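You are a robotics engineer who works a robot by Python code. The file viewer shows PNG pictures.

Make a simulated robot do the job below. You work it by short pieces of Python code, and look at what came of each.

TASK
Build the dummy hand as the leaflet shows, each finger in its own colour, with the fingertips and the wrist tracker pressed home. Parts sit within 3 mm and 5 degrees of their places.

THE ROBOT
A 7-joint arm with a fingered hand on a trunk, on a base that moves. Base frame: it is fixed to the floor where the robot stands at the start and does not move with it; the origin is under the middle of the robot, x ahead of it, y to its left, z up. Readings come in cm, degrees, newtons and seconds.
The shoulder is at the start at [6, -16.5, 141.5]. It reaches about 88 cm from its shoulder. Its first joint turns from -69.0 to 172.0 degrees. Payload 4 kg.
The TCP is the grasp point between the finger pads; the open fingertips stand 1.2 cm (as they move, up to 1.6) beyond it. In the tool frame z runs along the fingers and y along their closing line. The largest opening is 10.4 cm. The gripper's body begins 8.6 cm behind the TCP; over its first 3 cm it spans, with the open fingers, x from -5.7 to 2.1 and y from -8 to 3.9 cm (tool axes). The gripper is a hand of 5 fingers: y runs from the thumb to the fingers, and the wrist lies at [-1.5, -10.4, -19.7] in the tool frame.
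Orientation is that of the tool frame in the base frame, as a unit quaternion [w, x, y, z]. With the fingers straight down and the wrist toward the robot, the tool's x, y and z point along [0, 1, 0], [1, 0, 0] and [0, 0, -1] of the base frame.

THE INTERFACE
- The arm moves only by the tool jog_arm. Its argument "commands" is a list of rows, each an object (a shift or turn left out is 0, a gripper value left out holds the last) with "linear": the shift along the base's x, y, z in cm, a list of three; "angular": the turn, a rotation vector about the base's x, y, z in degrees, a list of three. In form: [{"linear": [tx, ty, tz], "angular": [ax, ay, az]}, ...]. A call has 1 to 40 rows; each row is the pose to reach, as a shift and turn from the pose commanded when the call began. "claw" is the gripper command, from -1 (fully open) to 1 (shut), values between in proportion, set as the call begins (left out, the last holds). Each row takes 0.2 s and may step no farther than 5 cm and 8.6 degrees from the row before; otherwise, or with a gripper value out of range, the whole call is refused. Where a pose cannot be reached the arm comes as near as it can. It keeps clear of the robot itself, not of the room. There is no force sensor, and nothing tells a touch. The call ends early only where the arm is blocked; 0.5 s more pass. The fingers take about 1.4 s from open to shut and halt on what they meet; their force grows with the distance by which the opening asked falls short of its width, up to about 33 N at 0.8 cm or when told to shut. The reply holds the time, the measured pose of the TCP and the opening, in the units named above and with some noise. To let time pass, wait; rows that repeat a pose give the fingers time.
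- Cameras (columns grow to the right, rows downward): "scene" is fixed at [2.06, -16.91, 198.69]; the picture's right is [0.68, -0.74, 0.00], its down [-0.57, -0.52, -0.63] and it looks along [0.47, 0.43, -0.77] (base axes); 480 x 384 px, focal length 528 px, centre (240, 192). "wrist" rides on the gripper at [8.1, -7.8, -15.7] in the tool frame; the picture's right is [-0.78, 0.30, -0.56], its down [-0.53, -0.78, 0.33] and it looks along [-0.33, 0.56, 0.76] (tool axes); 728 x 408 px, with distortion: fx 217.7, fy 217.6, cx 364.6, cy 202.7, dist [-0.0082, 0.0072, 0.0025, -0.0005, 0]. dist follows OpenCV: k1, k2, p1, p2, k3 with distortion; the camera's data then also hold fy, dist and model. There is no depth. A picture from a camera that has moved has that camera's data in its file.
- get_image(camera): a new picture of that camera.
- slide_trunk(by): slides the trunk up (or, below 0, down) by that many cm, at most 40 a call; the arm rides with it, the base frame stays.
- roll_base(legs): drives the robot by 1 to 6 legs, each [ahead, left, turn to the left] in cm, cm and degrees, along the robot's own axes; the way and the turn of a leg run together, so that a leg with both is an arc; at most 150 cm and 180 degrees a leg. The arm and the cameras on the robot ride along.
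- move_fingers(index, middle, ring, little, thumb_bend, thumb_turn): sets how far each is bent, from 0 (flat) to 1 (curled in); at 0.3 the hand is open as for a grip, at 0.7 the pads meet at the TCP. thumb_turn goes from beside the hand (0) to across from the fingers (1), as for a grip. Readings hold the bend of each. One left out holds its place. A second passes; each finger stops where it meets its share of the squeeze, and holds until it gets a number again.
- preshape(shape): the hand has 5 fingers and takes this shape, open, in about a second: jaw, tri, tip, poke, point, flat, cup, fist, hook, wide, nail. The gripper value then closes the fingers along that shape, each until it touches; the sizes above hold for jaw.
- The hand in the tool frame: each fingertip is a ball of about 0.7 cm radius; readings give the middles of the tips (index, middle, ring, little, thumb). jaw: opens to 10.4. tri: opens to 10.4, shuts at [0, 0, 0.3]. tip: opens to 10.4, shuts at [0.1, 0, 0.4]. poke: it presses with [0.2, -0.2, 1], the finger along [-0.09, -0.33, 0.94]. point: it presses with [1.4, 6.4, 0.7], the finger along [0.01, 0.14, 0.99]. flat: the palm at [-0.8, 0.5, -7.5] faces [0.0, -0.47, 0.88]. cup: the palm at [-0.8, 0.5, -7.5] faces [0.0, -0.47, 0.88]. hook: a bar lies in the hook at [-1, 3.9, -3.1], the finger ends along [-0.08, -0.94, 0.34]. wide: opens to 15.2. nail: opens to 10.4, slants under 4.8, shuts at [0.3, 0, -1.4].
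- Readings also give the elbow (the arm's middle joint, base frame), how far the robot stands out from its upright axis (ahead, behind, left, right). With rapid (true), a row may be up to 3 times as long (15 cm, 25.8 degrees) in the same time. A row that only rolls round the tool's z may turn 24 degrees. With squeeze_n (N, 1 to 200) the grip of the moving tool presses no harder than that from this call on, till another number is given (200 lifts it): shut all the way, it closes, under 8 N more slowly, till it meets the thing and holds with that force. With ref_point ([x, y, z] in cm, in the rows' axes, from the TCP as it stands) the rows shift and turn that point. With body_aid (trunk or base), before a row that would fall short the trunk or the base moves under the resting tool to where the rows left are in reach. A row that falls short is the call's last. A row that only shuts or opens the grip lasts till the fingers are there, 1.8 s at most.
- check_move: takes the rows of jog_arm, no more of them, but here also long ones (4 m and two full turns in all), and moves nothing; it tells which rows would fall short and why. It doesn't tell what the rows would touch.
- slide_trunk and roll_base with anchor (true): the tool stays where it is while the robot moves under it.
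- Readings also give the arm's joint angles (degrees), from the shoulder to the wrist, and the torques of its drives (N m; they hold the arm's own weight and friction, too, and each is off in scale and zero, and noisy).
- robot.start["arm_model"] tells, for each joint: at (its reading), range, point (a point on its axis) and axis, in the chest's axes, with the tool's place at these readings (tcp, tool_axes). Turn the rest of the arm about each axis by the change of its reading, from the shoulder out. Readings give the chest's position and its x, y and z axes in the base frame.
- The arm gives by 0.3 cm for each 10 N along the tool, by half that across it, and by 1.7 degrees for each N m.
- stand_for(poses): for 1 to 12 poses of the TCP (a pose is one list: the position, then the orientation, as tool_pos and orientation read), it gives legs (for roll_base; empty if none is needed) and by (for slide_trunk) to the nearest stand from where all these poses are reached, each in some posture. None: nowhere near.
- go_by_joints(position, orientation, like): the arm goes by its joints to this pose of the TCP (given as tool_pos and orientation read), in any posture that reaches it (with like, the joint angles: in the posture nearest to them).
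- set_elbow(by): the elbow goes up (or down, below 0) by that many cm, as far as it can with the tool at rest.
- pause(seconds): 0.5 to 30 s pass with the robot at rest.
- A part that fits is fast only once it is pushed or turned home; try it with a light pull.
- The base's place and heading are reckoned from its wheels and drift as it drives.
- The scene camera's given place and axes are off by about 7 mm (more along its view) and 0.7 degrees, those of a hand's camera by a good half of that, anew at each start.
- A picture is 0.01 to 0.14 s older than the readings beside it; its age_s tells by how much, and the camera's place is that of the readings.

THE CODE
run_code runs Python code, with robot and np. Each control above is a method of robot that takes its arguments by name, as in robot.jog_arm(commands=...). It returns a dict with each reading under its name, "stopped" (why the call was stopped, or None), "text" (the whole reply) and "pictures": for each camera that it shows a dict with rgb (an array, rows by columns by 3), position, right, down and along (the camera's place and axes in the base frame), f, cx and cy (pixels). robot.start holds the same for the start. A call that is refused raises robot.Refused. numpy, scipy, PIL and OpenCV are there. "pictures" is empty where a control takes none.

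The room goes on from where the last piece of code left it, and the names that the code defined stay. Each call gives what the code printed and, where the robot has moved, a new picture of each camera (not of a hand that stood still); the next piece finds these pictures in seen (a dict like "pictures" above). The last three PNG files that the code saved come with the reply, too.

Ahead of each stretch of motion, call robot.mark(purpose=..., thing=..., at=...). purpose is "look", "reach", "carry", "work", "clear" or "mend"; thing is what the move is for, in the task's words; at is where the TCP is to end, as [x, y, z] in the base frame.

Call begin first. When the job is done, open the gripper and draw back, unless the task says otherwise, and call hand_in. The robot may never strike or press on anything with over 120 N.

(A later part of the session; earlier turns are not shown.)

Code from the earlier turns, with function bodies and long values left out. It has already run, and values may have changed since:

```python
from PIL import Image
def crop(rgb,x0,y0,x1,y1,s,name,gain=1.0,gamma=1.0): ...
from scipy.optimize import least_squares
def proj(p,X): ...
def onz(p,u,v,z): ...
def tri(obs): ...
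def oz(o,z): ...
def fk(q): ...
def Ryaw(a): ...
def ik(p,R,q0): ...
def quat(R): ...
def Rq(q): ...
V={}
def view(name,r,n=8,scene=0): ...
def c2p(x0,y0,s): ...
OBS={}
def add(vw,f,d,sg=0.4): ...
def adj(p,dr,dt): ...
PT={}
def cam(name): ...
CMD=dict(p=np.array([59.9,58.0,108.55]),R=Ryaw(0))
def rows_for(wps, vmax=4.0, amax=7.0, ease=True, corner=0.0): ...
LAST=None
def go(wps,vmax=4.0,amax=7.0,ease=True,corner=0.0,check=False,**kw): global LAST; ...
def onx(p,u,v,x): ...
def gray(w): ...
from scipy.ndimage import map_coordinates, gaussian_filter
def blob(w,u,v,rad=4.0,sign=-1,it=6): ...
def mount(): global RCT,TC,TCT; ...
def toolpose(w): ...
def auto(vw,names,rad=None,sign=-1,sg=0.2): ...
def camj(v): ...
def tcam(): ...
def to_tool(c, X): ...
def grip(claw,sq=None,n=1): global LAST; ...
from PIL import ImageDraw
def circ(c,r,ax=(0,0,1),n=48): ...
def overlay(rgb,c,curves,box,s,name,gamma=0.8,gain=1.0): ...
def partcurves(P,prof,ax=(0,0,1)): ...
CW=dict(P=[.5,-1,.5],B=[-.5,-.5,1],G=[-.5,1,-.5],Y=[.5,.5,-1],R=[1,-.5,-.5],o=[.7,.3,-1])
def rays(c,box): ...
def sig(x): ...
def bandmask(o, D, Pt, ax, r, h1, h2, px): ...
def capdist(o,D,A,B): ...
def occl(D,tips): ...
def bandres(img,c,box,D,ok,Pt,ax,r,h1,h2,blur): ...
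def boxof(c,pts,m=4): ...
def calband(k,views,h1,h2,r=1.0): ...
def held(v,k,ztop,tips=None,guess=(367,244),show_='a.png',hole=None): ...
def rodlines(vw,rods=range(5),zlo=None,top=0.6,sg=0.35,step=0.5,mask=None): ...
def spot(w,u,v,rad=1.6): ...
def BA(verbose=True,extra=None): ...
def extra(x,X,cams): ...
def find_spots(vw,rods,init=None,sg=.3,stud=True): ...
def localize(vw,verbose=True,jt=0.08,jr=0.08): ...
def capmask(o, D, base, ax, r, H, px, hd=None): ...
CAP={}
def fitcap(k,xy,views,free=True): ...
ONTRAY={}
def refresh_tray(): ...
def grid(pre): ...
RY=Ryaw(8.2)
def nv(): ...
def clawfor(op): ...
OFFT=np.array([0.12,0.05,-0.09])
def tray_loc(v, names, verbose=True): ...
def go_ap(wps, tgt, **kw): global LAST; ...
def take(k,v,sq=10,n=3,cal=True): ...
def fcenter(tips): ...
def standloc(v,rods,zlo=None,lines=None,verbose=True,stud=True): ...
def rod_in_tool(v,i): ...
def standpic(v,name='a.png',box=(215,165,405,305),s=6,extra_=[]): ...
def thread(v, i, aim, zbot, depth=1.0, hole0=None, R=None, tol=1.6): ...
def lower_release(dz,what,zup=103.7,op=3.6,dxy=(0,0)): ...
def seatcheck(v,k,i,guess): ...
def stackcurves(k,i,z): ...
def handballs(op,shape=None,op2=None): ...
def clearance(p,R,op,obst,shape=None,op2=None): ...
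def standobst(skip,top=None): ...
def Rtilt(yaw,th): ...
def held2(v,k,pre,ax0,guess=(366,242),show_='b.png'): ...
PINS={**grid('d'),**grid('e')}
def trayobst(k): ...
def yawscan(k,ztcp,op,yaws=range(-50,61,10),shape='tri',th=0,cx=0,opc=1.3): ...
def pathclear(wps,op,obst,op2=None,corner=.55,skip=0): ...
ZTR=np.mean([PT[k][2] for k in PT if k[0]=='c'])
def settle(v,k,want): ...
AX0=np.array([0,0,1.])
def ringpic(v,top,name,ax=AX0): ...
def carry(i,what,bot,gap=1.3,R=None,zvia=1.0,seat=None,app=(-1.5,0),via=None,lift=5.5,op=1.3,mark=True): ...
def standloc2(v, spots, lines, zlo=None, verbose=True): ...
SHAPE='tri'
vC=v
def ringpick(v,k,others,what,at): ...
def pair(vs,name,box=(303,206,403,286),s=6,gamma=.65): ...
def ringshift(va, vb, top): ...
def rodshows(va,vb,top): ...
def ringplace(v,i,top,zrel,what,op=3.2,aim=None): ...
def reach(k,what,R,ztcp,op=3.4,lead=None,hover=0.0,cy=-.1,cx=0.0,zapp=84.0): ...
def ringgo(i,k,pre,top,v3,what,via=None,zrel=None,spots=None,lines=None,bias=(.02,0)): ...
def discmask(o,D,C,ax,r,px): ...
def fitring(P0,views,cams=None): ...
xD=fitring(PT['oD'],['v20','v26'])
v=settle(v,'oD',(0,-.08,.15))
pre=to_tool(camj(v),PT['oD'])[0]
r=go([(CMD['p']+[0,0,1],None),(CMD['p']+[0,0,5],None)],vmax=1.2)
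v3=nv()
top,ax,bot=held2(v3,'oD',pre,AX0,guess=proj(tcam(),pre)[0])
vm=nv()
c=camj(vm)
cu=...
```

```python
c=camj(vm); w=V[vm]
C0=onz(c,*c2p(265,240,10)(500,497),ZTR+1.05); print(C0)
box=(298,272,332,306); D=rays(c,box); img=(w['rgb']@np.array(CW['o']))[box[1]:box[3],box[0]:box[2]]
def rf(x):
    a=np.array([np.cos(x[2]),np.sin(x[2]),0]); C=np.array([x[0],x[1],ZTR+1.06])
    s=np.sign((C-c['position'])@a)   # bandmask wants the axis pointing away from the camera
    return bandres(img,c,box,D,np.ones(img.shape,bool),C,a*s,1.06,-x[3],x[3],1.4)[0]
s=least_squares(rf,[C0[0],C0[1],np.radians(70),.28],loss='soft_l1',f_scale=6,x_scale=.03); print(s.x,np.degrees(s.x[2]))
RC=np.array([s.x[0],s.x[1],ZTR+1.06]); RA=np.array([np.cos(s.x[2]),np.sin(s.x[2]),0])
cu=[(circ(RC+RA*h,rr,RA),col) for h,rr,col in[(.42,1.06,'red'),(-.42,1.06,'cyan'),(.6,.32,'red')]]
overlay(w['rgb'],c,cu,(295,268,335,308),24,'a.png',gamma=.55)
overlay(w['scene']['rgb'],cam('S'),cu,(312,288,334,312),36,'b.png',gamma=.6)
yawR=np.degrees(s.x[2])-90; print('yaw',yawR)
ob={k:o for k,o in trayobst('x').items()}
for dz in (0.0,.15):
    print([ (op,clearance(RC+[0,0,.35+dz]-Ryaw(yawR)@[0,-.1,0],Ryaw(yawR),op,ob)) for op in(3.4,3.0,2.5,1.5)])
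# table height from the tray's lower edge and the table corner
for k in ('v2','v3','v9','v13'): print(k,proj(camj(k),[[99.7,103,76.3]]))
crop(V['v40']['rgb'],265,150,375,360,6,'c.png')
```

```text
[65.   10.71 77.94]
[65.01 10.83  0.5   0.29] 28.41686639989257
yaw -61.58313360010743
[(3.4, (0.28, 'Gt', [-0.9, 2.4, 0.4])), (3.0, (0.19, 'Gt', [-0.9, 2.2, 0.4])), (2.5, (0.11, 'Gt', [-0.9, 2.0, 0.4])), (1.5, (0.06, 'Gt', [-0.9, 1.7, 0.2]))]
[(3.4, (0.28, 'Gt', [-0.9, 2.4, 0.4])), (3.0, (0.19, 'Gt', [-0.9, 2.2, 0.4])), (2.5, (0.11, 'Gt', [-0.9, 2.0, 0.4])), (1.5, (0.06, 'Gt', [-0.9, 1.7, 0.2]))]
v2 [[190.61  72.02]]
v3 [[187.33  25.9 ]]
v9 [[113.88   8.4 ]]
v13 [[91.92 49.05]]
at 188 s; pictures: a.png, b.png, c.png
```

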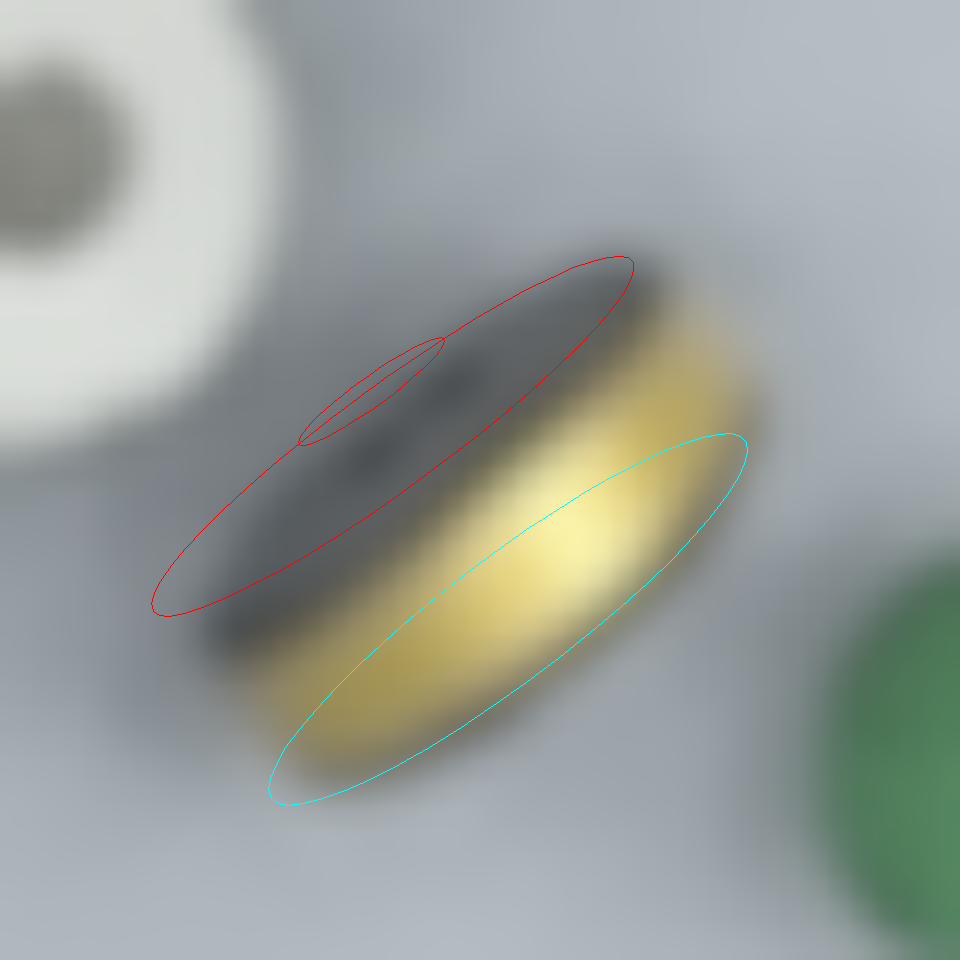

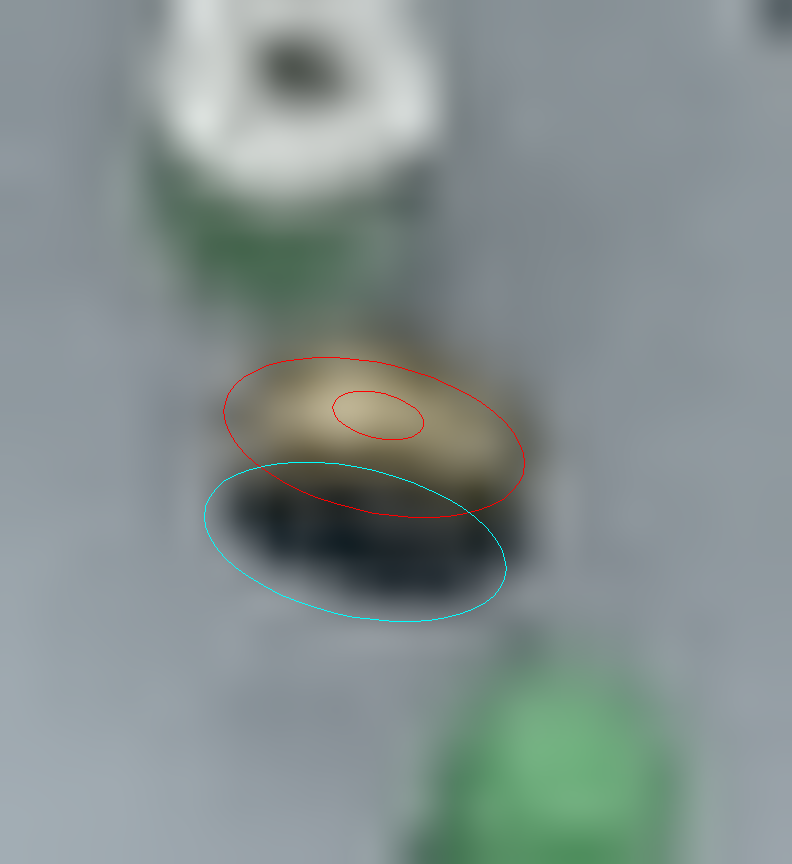

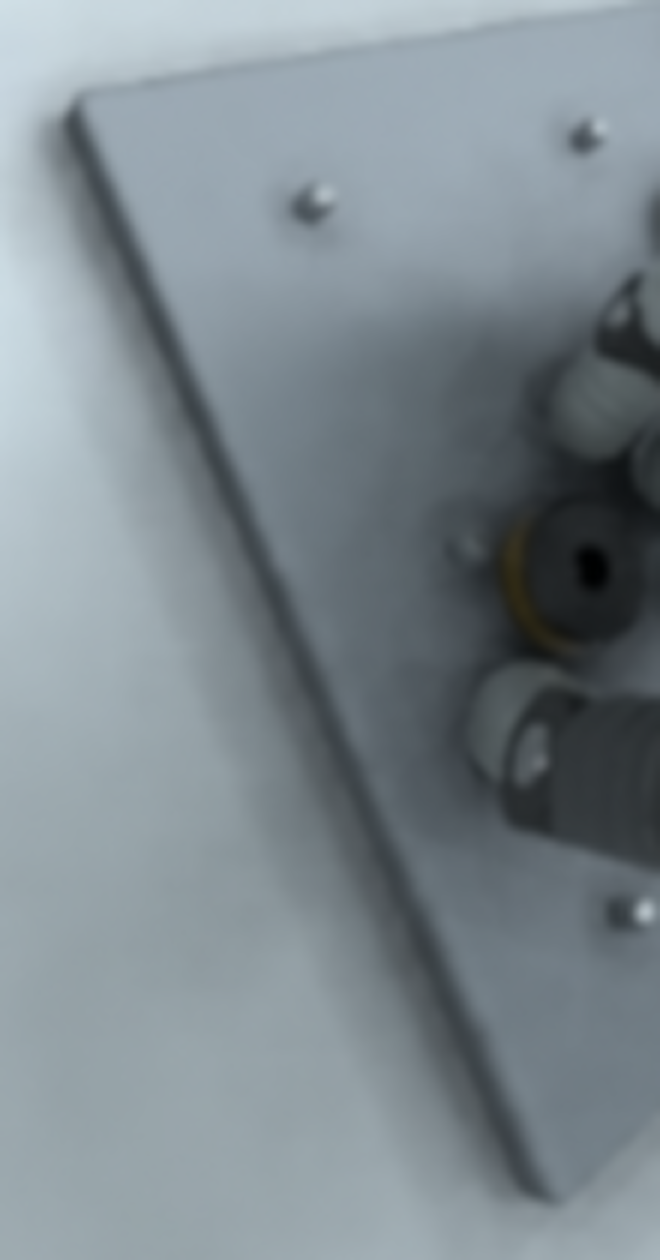

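```python
ims=[]
for k,(u,v_) in dict(v1=(314,31),v2=(188,68),v3=(184,21),v13=(84,42),v16=(113,58),v35=(271,57),v43=(287,75)).items():
    x0,y0=u-12,max(0,v_-12); im=crop(V[k]['rgb'],x0,y0,x0+24,y0+24,13,None); ImageDraw.Draw(im).text((3,3),'%s %d %d'%(k,x0,y0),fill='red'); ims.append(im)
W_=Image.new('RGB',(312*4,312*2))
for j,im in enumerate(ims): W_.paste(im,((j%4)*312,(j//4)*312))
W_.save('a.png')
for k,a,b in (('v40','cL2','cL0'),('v7','cR0','cR2'),('v33','cL0','cL2'),('v55','cL0','cL1')):
    if k not in V: continue
    c=camj(k); zs=np.arange(.6,-1.6,-.1); g=gray(V[k])
    pr=[np.mean([map_coordinates(g,proj(c,PT[a]*(1-t)+PT[b]*t+[0,0,z])[0][::-1,None],order=1)[0] for t in np.linspace(.2,.8,9)]) for z in zs]
    print(k,[(round(z,1),int(p)) for z,p in zip(zs,pr)])
```

```text
v40 [(np.float64(0.6), 122), (np.float64(0.5), 123), (np.float64(0.4), 124), (np.float64(0.3), 124), (np.float64(0.2), 123), (np.float64(0.1), 120), (np.float64(0.0), 114), (np.float64(-0.1), 107), (np.float64(-0.2), 98), (np.float64(-0.3), 88), (np.float64(-0.4), 80), (np.float64(-0.5), 74), (np.float64(-0.6), 71), (np.float64(-0.7), 71), (np.float64(-0.8), 73), (np.float64(-0.9), 78), (np.float64(-1.0), 84), (np.float64(-1.1), 90), (np.float64(-1.2), 94), (np.float64(-1.3), 98), (np.float64(-1.4), 100), (np.float64(-1.5), 102)]
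v7 [(np.float64(0.6), 135), (np.float64(0.5), 133), (np.float64(0.4), 131), (np.float64(0.3), 128), (np.float64(0.2), 123), (np.float64(0.1), 118), (np.float64(0.0), 112), (np.float64(-0.1), 106), (np.float64(-0.2), 100), (np.float64(-0.3), 95), (np.float64(-0.4), 92), (np.float64(-0.5), 91), (np.float64(-0.6), 91), (np.float64(-0.7), 93), (np.float64(-0.8), 96), (np.float64(-0.9), 99), (np.float64(-1.0), 102), (np.float64(-1.1), 105), (np.float64(-1.2), 107), (np.float64(-1.3), 109), (np.float64(-1.4), 111), (np.float64(-1.5), 113)]
v33 [(np.float64(0.6), 159), (np.float64(0.5), 156), (np.float64(0.4), 154), (np.float64(0.3), 152), (np.float64(0.2), 151), (np.float64(0.1), 151), (np.float64(0.0), 151), (np.float64(-0.1), 152), (np.float64(-0.2), 153), (np.float64(-0.3), 153), (np.float64(-0.4), 154), (np.float64(-0.5), 154), (np.float64(-0.6), 153), (np.float64(-0.7), 153), (np.float64(-0.8), 153), (np.float64(-0.9), 153), (np.float64(-1.0), 152), (np.float64(-1.1), 152), (np.float64(-1.2), 152), (np.float64(-1.3), 151), (np.float64(-1.4), 151), (np.float64(-1.5), 151)]
v55 [(np.float64(0.6), 160), (np.float64(0.5), 158), (np.float64(0.4), 154), (np.float64(0.3), 150), (np.float64(0.2), 147), (np.float64(0.1), 144), (np.float64(0.0), 144), (np.float64(-0.1), 144), (np.float64(-0.2), 145), (np.float64(-0.3), 147), (np.float64(-0.4), 147), (np.float64(-0.5), 148), (np.float64(-0.6), 148), (np.float64(-0.7), 148), (np.float64(-0.8), 148), (np.float64(-0.9), 148), (np.float64(-1.0), 147), (np.float64(-1.1), 147), (np.float64(-1.2), 147), (np.float64(-1.3), 147), (np.float64(-1.4), 147), (np.float64(-1.5), 147)]
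at 188 s; pictures: a.png
```

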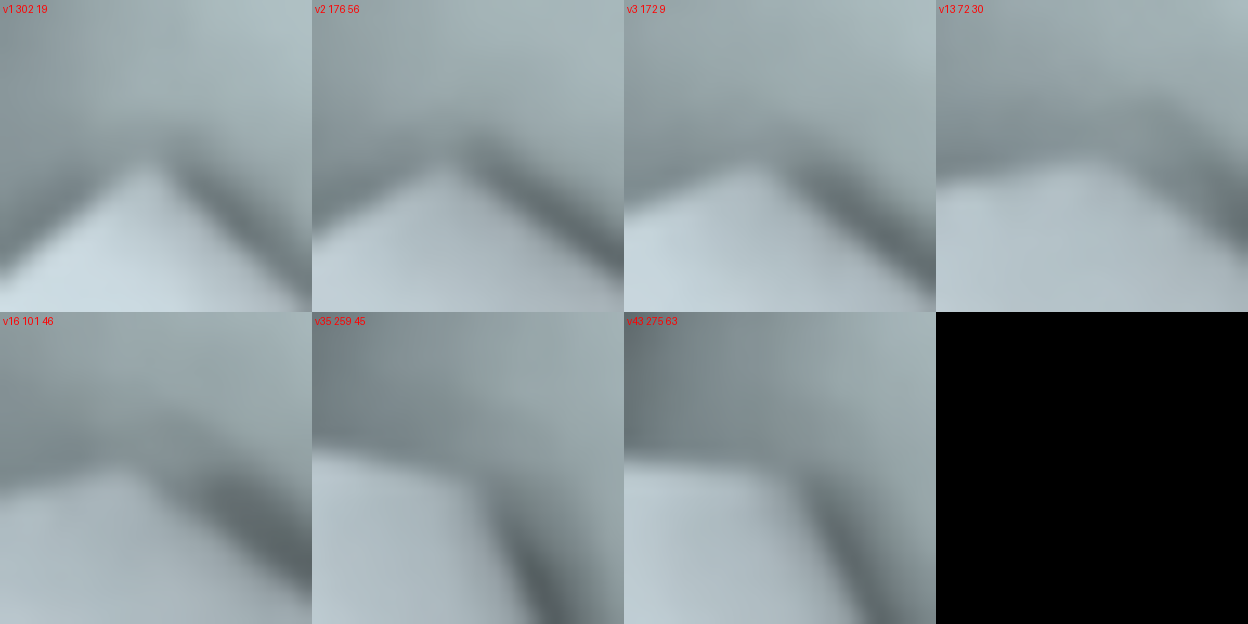

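```python
ob=[(camj(k),*c2p(x0,y0,13)(x,y)) for k,x0,y0,x,y in [('v1',302,19,152,160),('v2',176,56,135,162),('v3',172,9,133,160),('v13',72,30,160,157),('v16',101,46,125,153),('v35',259,45,168,170),('v43',275,63,165,157)]]
print(tri(ob),ZTR)
hb0=handballs
def handballs(op,shape=None,op2=None):
    shape=shape or SHAPE
    if shape!='tip': return hb0(op,shape,op2)
    B=hb0(op,'tri'); ix=B[:18].copy(); ix[:,0]=.15+.1*(-np.minimum(ix[:,2],0)); rest=B[36:]; cur=B[54:72].copy(); cur[:,0]=-1.1
    return np.r_[ix,rest,cur]
ob=trayobst('x')
for yaw in (-62,-55,-50):
    R=Ryaw(yaw); print(yaw,[(op,clearance(RC+[0,0,.35]-R@[.05,-.05,0],R,op,ob,'tip')) for op in(3.4,2.5,1.5)])
Rset=Rtilt(-35,45); print(Rset@[1,0,0],Rset@[0,0,-1])
B=handballs(1.8,'tip'); C=B[:,:3]@Rset.T; j=np.argsort(C[:,2]-B[:,3])[:6]; print(B[j],(C[:,2]-B[:,3])[j])
c=go([(RC+[0,0,5],Ryaw(-60)),(RC+[0,0,.4],None),(RC+[0,0,6],None),((61,32,82),Rset),((61,32,77.6),None)],check=True)
```

```text
(array([100.1 , 104.52,  76.13]), [np.float64(0.03674665027240293), np.float64(0.05968318095433274), np.float64(0.047719296782316116), np.float64(0.12107477982319163), np.float64(0.03819564654406454), np.float64(0.13546696538973366), np.float64(0.12347777857618755)]) 76.89126799556836
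-62 [(3.4, (0.61, 'e11', [0.0, -2.5, 0.3])), (2.5, (0.73, 'Gm', [0.0, -2.1, 0.3])), (1.5, (0.58, 'Gm', [0.0, -1.6, 0.3]))]
-55 [(3.4, (0.5, 'e11', [0.0, -2.5, 0.3])), (2.5, (0.89, 'e11', [0.0, -2.3, -0.1])), (1.5, (0.76, 'Gm', [0.0, -1.6, 0.3]))]
-50 [(3.4, (0.48, 'e11', [0.0, -2.5, 0.3])), (2.5, (0.87, 'e11', [0.0, -2.3, -0.1])), (1.5, (0.88, 'Gm', [0.0, -1.6, 0.3]))]
[0.41 0.58 0.71] [-0.41 -0.58  0.71]
[[ 0.   -1.73  0.3   0.85]
 [ 0.15  1.6   0.4   0.72]
 [ 0.02 -1.91 -0.08  0.87]
 [ 0.15  1.84  0.16  0.73]
 [ 0.16  2.08 -0.08  0.74]
 [ 0.04 -2.09 -0.46  0.89]] [-1.06 -0.9  -0.8  -0.74 -0.58 -0.54]
every row is in reach
fingertips at the last pose, as now bent (base frame): [[62.1, 32.4, 77.9], [61.4, 31.4, 76.6], [57.3, 27.8, 79.7], [56.4, 26.7, 79.3], [60.6, 32.6, 77.3]]
at 188 s; pictures: scene, wrist
```

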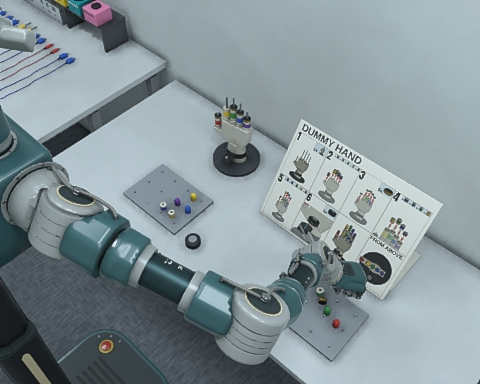

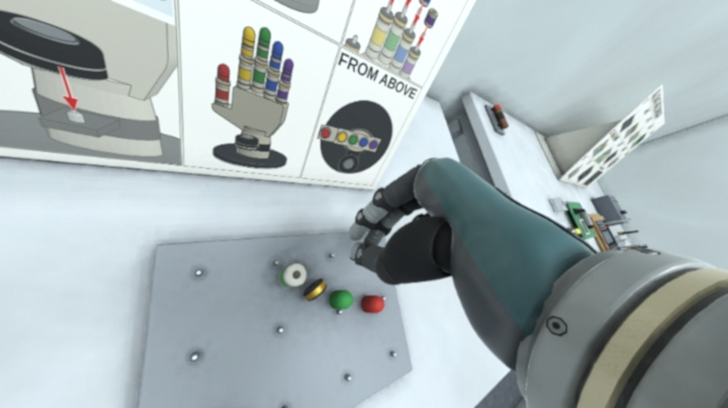

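```python
R=Ryaw(-60); tgt=RC+[0,0,.35]-R@[.05,-.05,0]-OFFT
robot.mark(purpose='mend',thing='ring that slipped and stands on edge',at=tgt.round(1).tolist())
r=robot.preshape(shape='tip'); SHAPE='tip'
r=go([(tgt+[0,0,4.6],R),(tgt+[0,0,3.2],None)],vmax=1.0,amax=5,claw=clawfor(3.2),squeeze_n=200); print(r['fingertips'],r['opening'])
v=nv(); view(v,r,n=10); tray_loc(v,['Gm'])
def edgefit(v,x0):
    c=camj(v); w=V[v]; box=boxof(c,circ([x0[0],x0[1],ZTR+1.06],1.1,(np.cos(x0[2]),np.sin(x0[2]),0)),7); D=rays(c,box); img=(w['rgb']@np.array(CW['o']))[box[1]:box[3],box[0]:box[2]]
    def rf(x):
        a=np.array([np.cos(x[2]),np.sin(x[2]),0]); C=np.array([x[0],x[1],ZTR+1.06]); s=np.sign((C-c['position'])@a)
        return bandres(img,c,box,D,np.ones(img.shape,bool),C,a*s,1.06,-.29,.29,1.4)[0]
    s=least_squares(rf,x0,loss='soft_l1',f_scale=6,x_scale=.03); return s.x
x=edgefit(v,[RC[0],RC[1],.5]); print(x,np.degrees(x[2]))
cu=[(circ(RC+RA*h,rr,RA),col) for h,rr,col in[(.42,1.06,'red'),(-.42,1.06,'cyan')]]
overlay(V[v]['rgb'],camj(v),cu,(290,200,400,300),11,'a.png',gamma=.6)
```

```text
t 192.0 pos [64.99, 10.64, 81.49] err [ 0.11 -0.07 -0.1 ] rot err [-0.28  0.16 -0.09] q [ 51.  67. -86.  90.  31. -64. 109.] elb [ 34.   8. 119.]
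[[0.1, 2.28, 0.42], [-0.86, -0.4, -4.69], [-2.53, -0.77, -5.66], [-3.67, -0.71, -6.17], [-0.02, -2.37, 0.31]] 3.12
loc v71 [ 0.    0.02 -0.  ] [-0.06 -0.   -0.01] {'Gm': [-0.1, -0.0]} lines 0
[65.05 10.74  0.53] 30.28298103734007
at 192 s; pictures: scene, wrist, a.png
```

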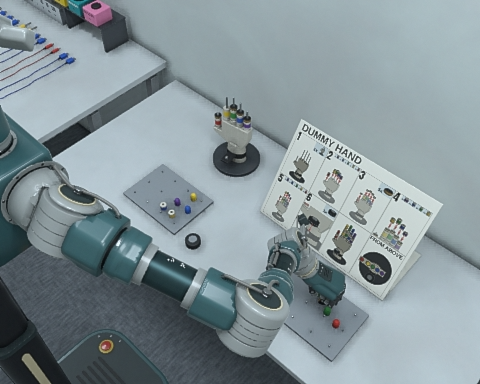

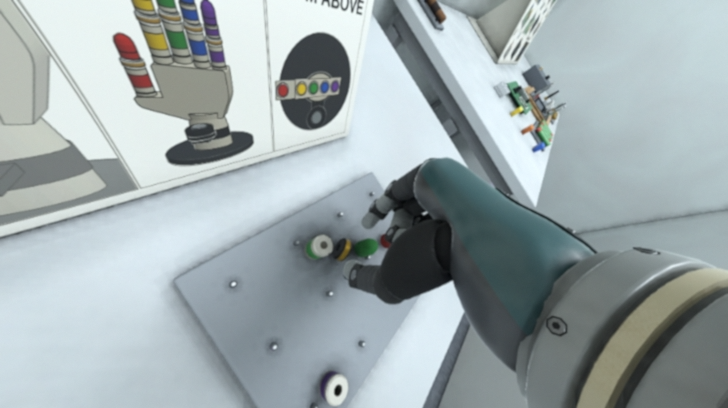

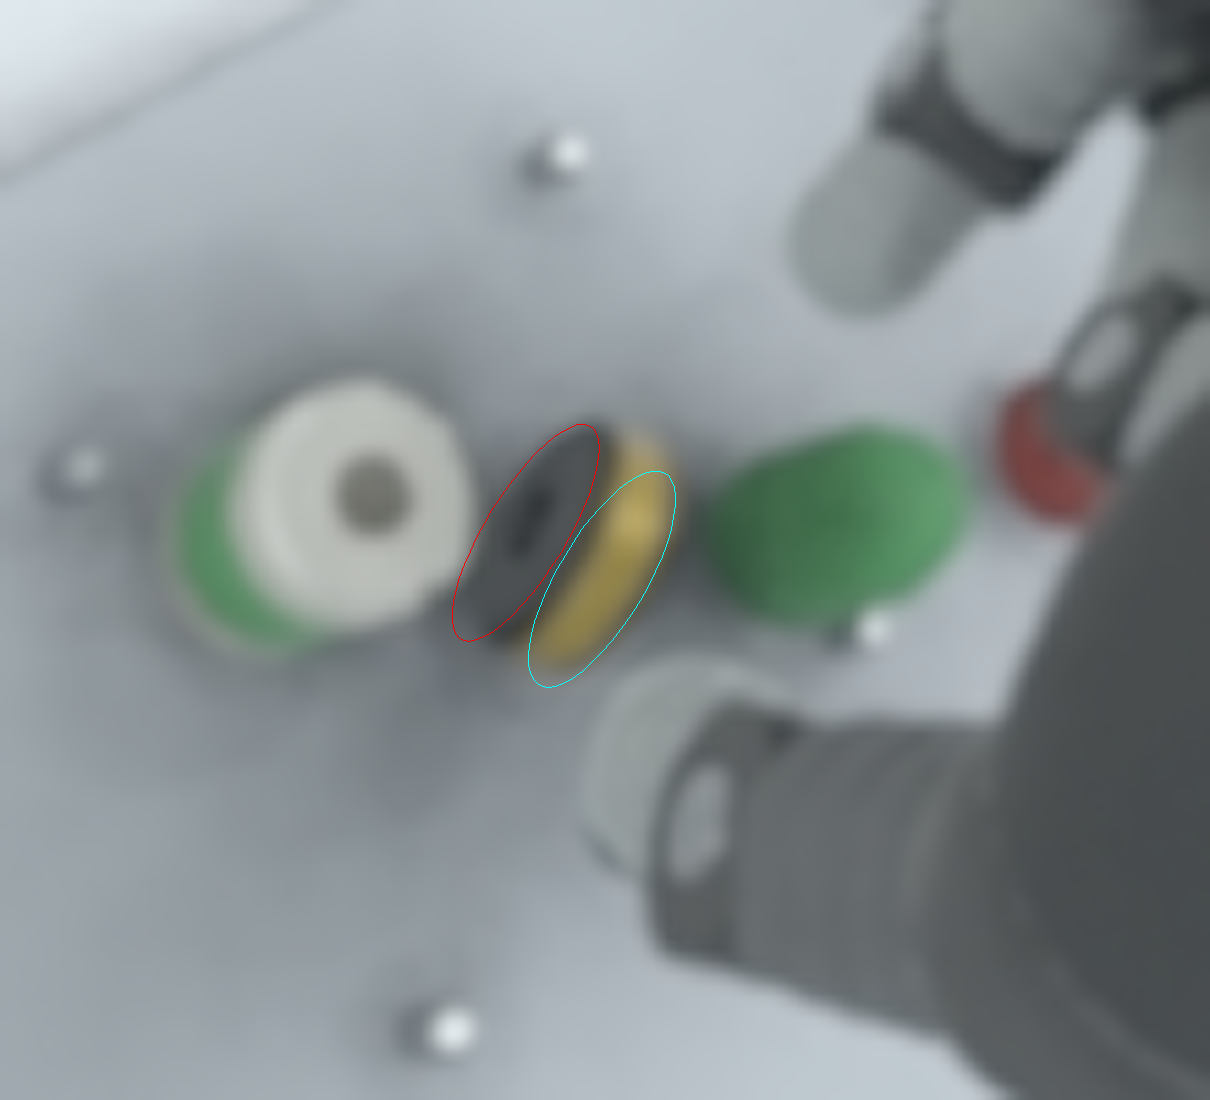

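```python
PT['RC']=np.array([65.04,10.76,ZTR+1.06])
v=settle(v,'RC',(.05,-.05,.3)); tray_loc(v,['Gm']); print(to_tool(camj(v),PT['RC']),edgefit(v,x))
r=grip(1,8,3); v2=nv(); view(v2,r,n=8)
pair([v,v2],'a.png',box=(315,205,405,285),s=7,gamma=.6)
```

```text
now [ 0.21 -0.08  3.52] move [ 0.12  0.1  -3.22]
t 194.0 pos [65.06, 10.76, 78.21] err [ 0.06 -0.05 -0.16] rot err [-0.17  0.19 -0.09] q [ 48.  63. -86.  85.  29. -61. 111.] elb [ 35.   9. 117.]
tips [[0.1, 2.28, 0.42], [-0.86, -0.4, -4.69], [-2.53, -0.77, -5.66], [-3.67, -0.71, -6.17], [-0.02, -2.37, 0.31]]
loc v72 [-0.    0.02 -0.  ] [-0.06 -0.   -0.  ] {'Gm': [-0.1, -0.0]} lines 0
[[-0.   -0.03  0.3 ]] [65.03 10.68  0.56]
t 195.9 None open 1.57 tips [[0.12, 1.63, 0.43], [-0.87, -0.35, -5.46], [-0.05, -1.45, 0.36]] [65.1, 10.76, 78.23]
at 196 s; pictures: scene, wrist, a.png
```

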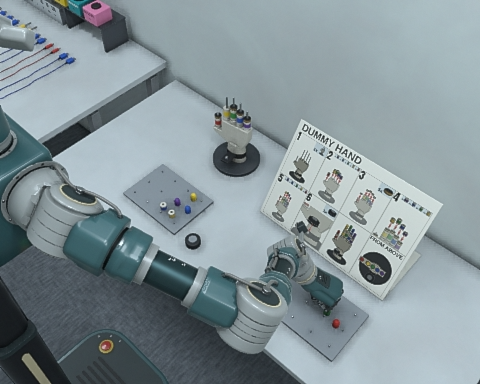

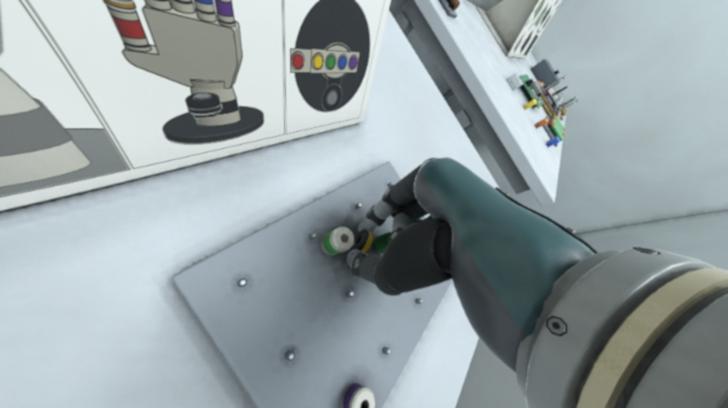

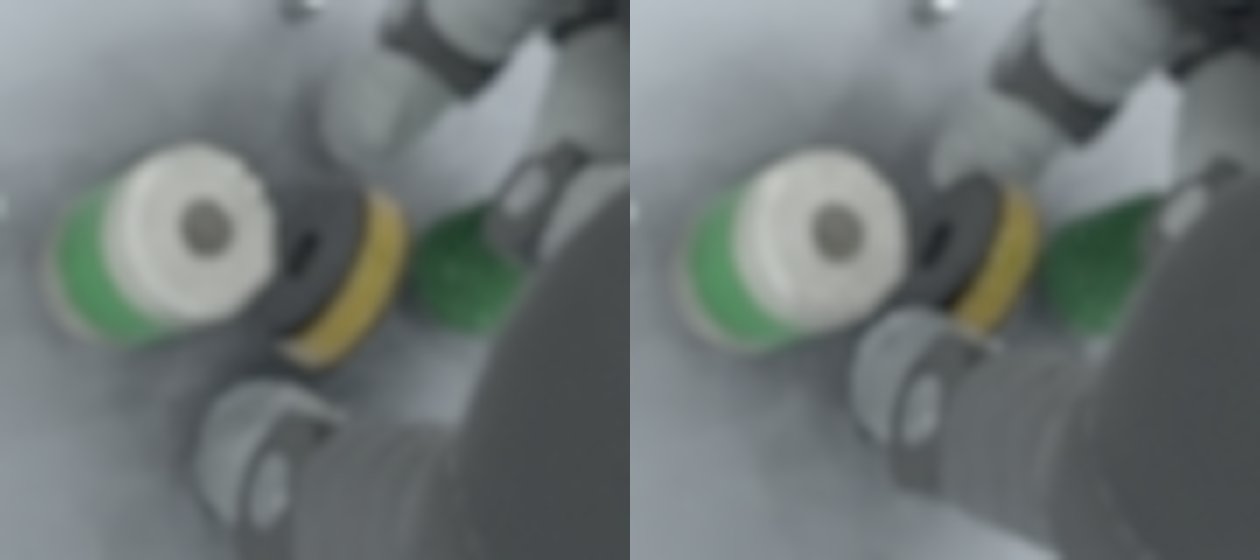

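```python
Rset=Rtilt(-35,47); robot.mark(purpose='mend',thing='ring, to be laid flat on the table',at=[61,33,77.5])
p0=CMD['p'].copy()
r=go([(p0+[0,0,2],None)],vmax=.8)
r=go([(p0+[0,0,6],None),((62,29,84),Rset),((61,33,81),None),((61,33,79),None)],corner=.5,vmax=3.5,amax=6); print(r['fingertips'],r['opening'])
v=nv(); view(v,r,n=8,scene=6)
pair([v2,v],'a.png',box=(315,205,405,285),s=7,gamma=.6)
crop(V[v]['scene']['rgb'],190,215,290,315,9,'b.png')
```

```text
t 197.2 pos [65.03, 10.83, 80.28] err [ 0.03  0.02 -0.09] rot err [-0.17  0.19 -0.09] q [ 49.  65. -86.  88.  30. -63. 110.] elb [ 34.   8. 118.]
t 200.3 pos [61.1, 33.12, 78.92] err [ 0.1   0.12 -0.08] rot err [ 0.08 -0.02  0.1 ] q [  6.  62. -58. 102. -41. -30. 165.] elb [ 25.  10. 111.]
[[0.12, 1.63, 0.43], [-0.77, -0.13, -5.86], [-2.55, -0.43, -6.6], [-3.69, -0.54, -7.1], [0.08, -1.54, 0.28]] 1.6
at 200 s; pictures: scene, wrist, a.png, b.png
```

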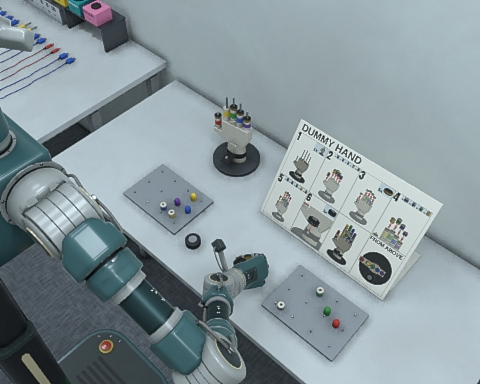

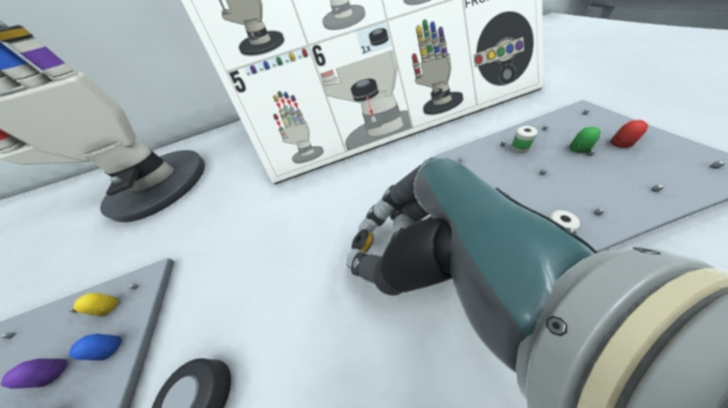

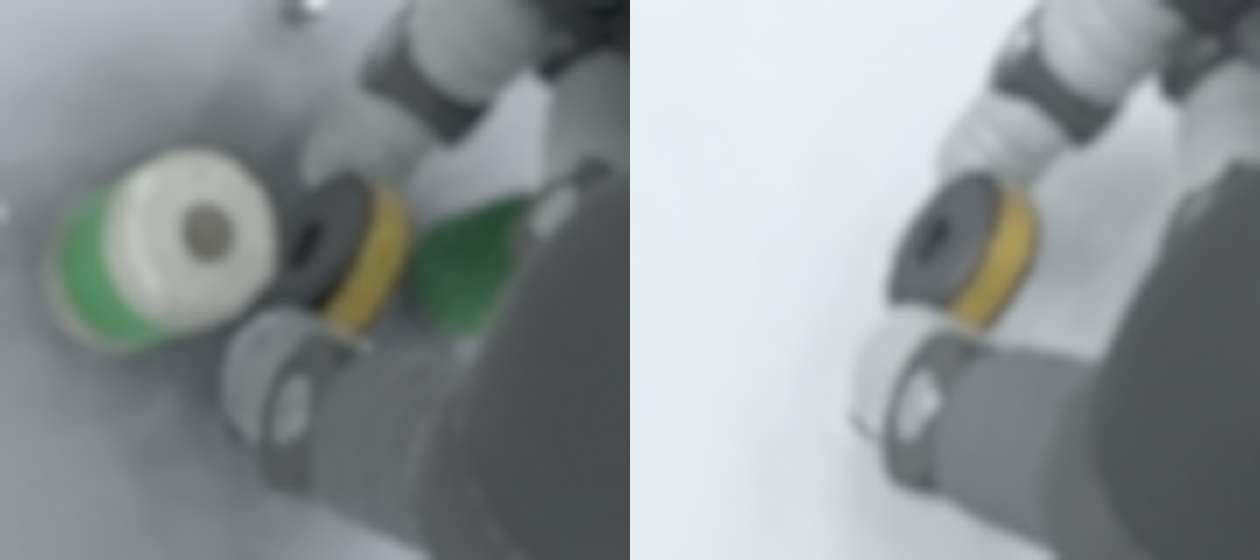

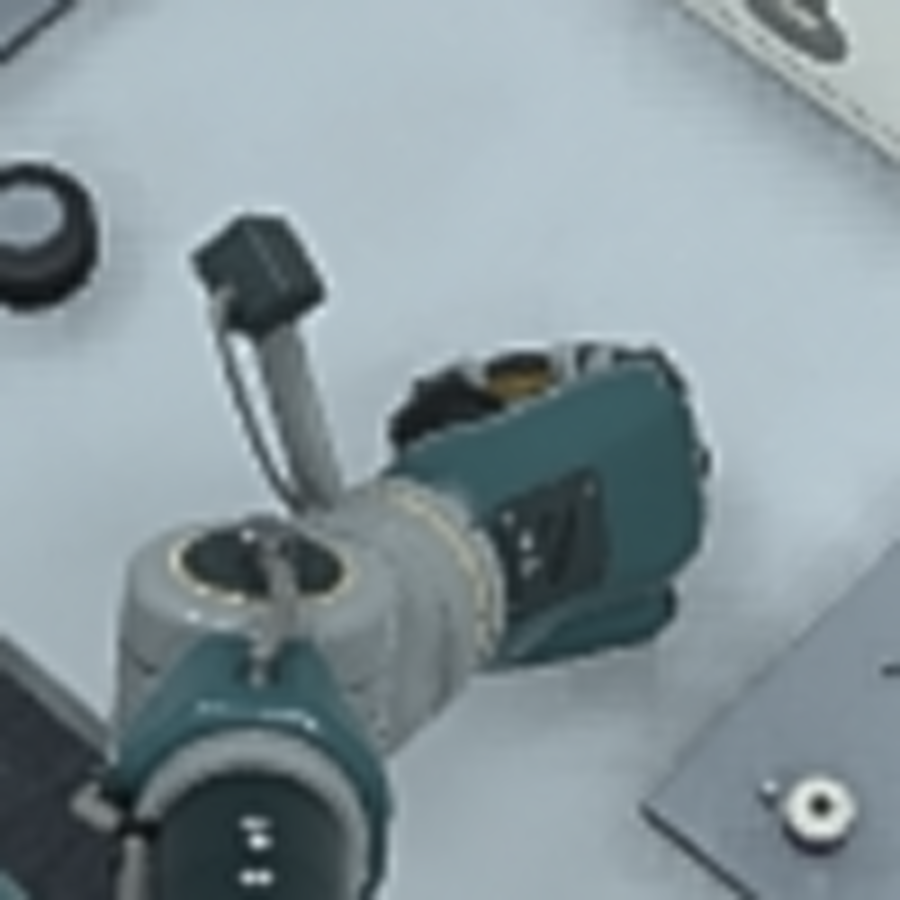

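```python
r=go([((61,33,77.5),None)],vmax=.5,ease=False); print(r['fingertips'],r['joint torques'])
v1=nv(); view(v1,r,n=5)
r=grip(clawfor(3.4),8,2); v2=nv(); view(v2,r,n=10,scene=6)
pair([v1,v2],'a.png',box=(315,200,415,290),s=7,gamma=.7)
```

```text
t 201.3 pos [61.05, 33.07, 77.58] err [0.05 0.07 0.08] rot err [0.12 0.01 0.01] q [  1.  59. -52.  99. -42. -27. 162.] elb [ 24.  11. 109.]
[[0.12, 1.63, 0.43], [-0.77, -0.13, -5.86], [-2.55, -0.43, -6.6], [-3.69, -0.54, -7.1], [0.08, -1.54, 0.28]] [8.19, 7.78, 5.56, 2.12, -0.35, -0.37, 0.04]
t 203.2 None open 3.35 tips [[0.01, 2.38, 0.39], [-0.82, -0.41, -4.76], [-0.05, -2.48, 0.28]] [61.07, 33.04, 77.62]
at 203 s; pictures: scene, wrist, a.png
```

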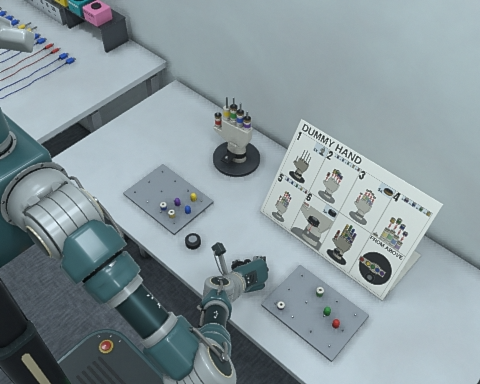

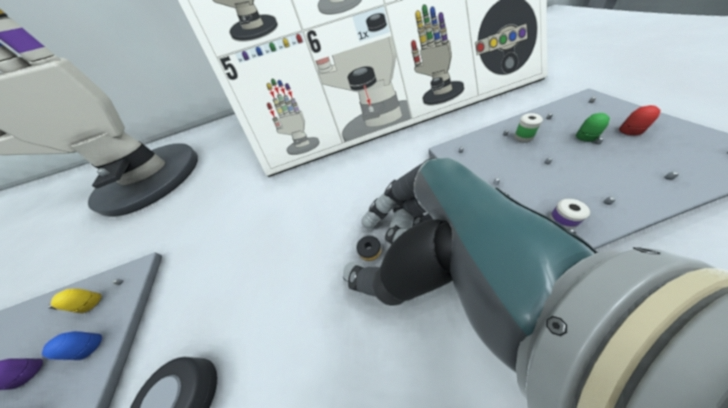

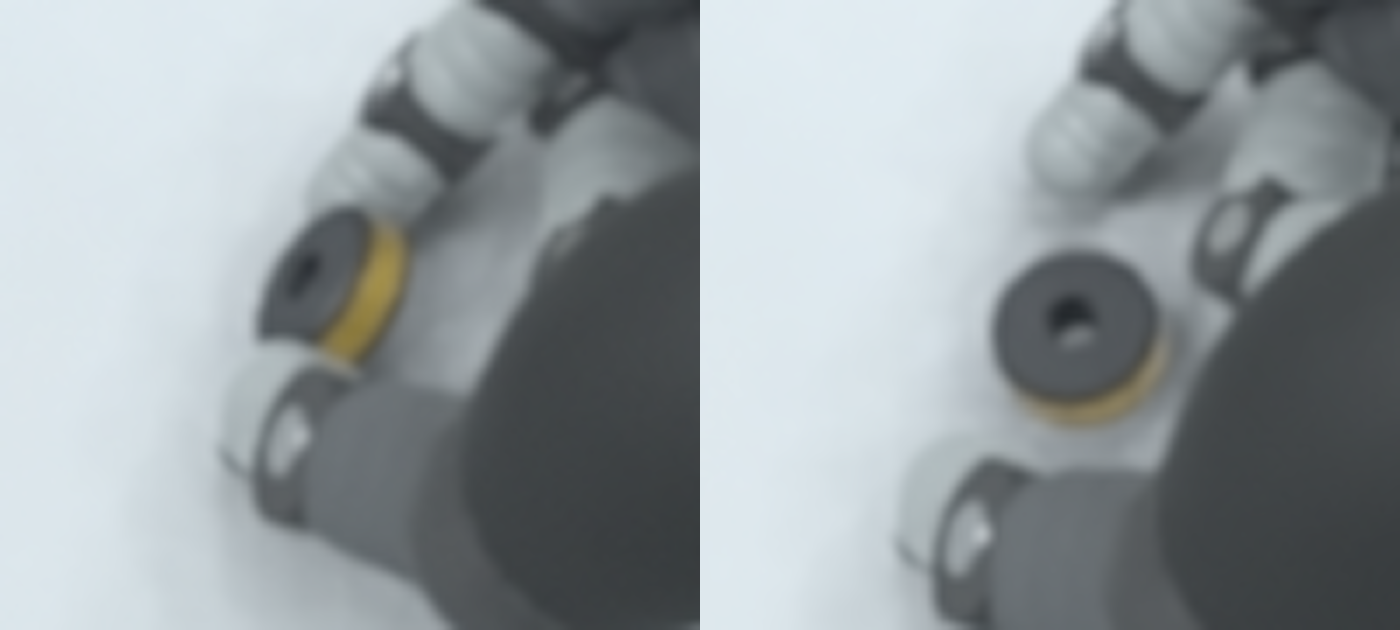

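```python
vF=v2; ZTB=76.2
P_=onz(cam(vF),*c2p(315,200,7)(1077-700,328),ZTB+.88); print(P_)
robot.mark(purpose='mend',thing='ring lying on the table',at=[round(P_[0],1),round(P_[1],1),77.4])
r=go([(CMD['p']+[0,0,3],None),(np.array([P_[0],P_[1],82.5]),RY)],corner=.6)
r=robot.preshape(shape='tri'); SHAPE='tri'
r=go([(np.array([P_[0],P_[1]+.0,79.6])-RY@[0,-.1,0]-OFFT,None)],vmax=.6,claw=clawfor(3.3),squeeze_n=200); print(r['fingertips'])
v=nv(); view(v,r,n=10,scene=8)
def fitring3(P0,views,r=None):
    data=[]
    for v in views:
        c=camj(v); box=boxof(c,np.r_[circ(P0,1.05),circ(P0-[0,0,.85],1.05)],3); D=rays(c,box); g=gray(V[v])[box[1]:box[3],box[0]:box[2]]
        ok=(discmask(c['position'],D,P0+[0,0,.1],np.array([0,0,1.]),.55,.05)<.5)&(discmask(c['position'],D,P0-[0,0,.2],np.array([0,0,1.]),1.45,.05)>.5); data.append((c,D,g,ok))
    def f(x):
        res=[]
        for c,D,g,ok in data:
            C=x[:3]; px=np.linalg.norm(C-c['position'])/c['f']
            m=gaussian_filter(discmask(c['position'],D,C,np.array([0,0,1.]),x[3],px),1.); b=gaussian_filter(bandmask(c['position'],D,C,np.array([0,0,-1.]),x[3],0,.8,px),1.)
            H,W=m.shape; U,Vv=np.meshgrid(np.linspace(-1,1,W),np.linspace(-1,1,H)); A=np.stack([m,b,U,Vv,np.ones_like(m)],-1)[ok]; res.append(A@np.linalg.lstsq(A,g[ok],rcond=None)[0]-g[ok])
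        return np.concatenate(res)
    return least_squares(f,[*P0,1.05],loss='soft_l1',f_scale=6,x_scale=.03).x
x=fitring3(P_,[vF,v]); print(x)
print('ref oC',fitring3(PT['oC']-[0,0,.2],['v4',vC]),PT['oC'],'ref oE',fitring3(PT['oE']-[0,0,.2],['v7','v26','v20']),PT['oE'])
overlay(V[v]['rgb'],camj(v),[(circ(x[:3],1.05),'red')],(315,200,405,290),10,'a.png',gamma=.7)
```

```text
[60.64 32.72 77.08]
t 206.1 pos [60.74, 32.8, 82.41] err [ 0.1   0.08 -0.09] rot err [ 0.09 -0.08 -0.17] q [ 42.  67. -83. 113.  17. -43.  69.] elb [ 32.   8. 117.]
t 209.0 pos [60.78, 32.7, 79.58] err [ 0.16  0.02 -0.11] rot err [ 0.17 -0.15 -0.33] q [ 39.  65. -82. 109.  14. -41.  71.] elb [ 33.   9. 116.]
[[0.85, 2.3, 0.34], [-0.82, 2.28, 0.41], [-2.45, -0.74, -5.44], [-3.55, -0.79, -6.19], [0.0, -2.41, 0.28]]
[60.97 32.75 76.73  1.09]
ref oC [68.3  62.57 77.72  1.13] [68.3  62.61 78.  ] ref oE [55.99 11.31 77.91  1.1 ] [55.96 11.3  78.  ]
at 209 s; pictures: scene, wrist, a.png
```

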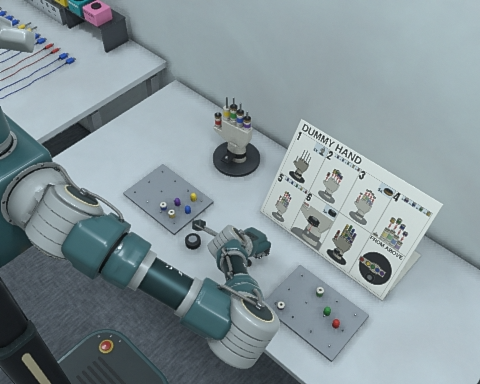

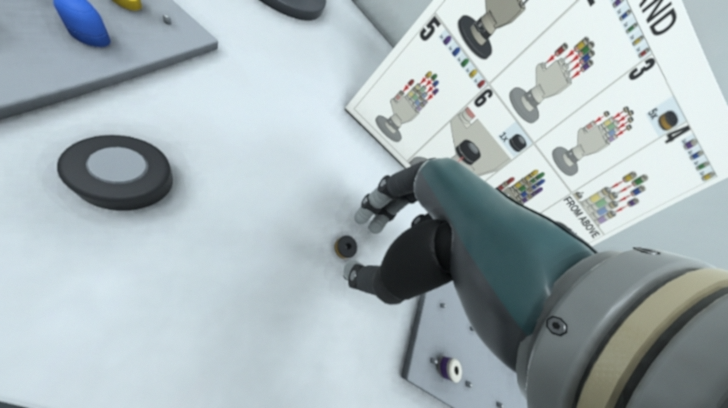

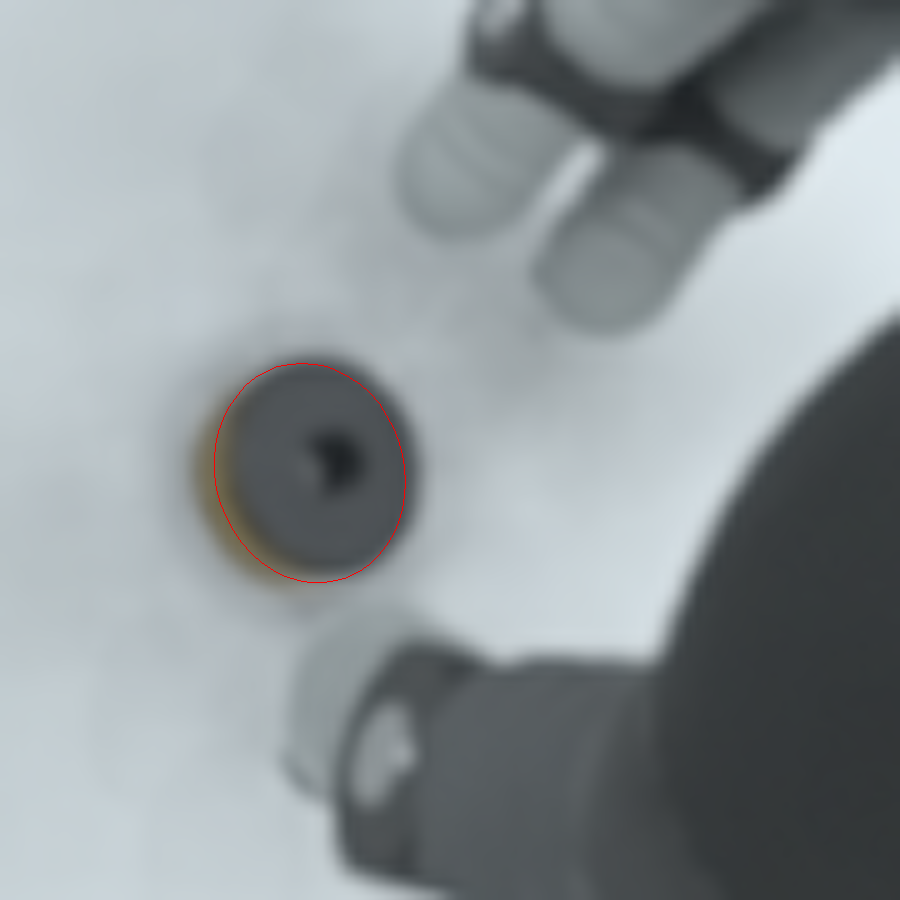

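```python
tray_loc(v,['Pm']); tray_loc(vF,['Gm','Pm'])
add(v,lambda x,y:(x,y),dict(trk=(116.3,165.3)),.8); localize(v)
p=proj(camj(vF),PT['stud'])[0]; print(p)
ob=[(camj(v),*c2p(315,200,10)(330,465)),(camj(vF),*c2p(315,200,7)(375,320))]
print(tri(ob)); print(fitring3(P_,[vF,v]))
ob2=[(camj(v),*c2p(315,200,10)(322,463)),(camj(vF),*c2p(315,200,7)(377,326))]; print('face centres',tri(ob2))
# reference: the same two features of ring oE on the tray
overlay(V[v]['rgb'],camj(v),[(np.array([PT['cL3'],PT['cL1']]),'red'),(np.array([PT['cL3'],PT['cL1']])-[0,0,.6],'yellow'),(np.array([PT['cL3'],PT['cL1']])-[0,0,.8],'cyan'),(np.array([PT['trk']]),'red')],(20,20,230,220),6,'a.png',gamma=1)
```

```text
loc v77 [ 0.03  0.02 -0.02] [-0.05  0.06 -0.02] {'Pm': [-0.1, 0.1]} lines 0
loc v76 [-0.02  0.02  0.02] [-0.04 -0.08  0.04] {'Gm': [-0.0, 0.0], 'Pm': [-0.0, -0.1]} lines 0
loc v77 [ 0.04  0.01 -0.12] [-0.06 -0.04 -0.11] {'Pm': [-0.1, 0.2], 'trk': [0.2, -1.6]} lines 0
[101.   170.71]
(array([61.06, 32.71, 76.75]), [np.float64(0.01015169728853659), np.float64(0.010151697288519631)])
[61.04 32.76 76.76  1.08]
face centres (array([61.13, 32.71, 76.51]), [np.float64(0.027152800955613936), np.float64(0.02715280095559906)])
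at 209 s; pictures: a.png
```

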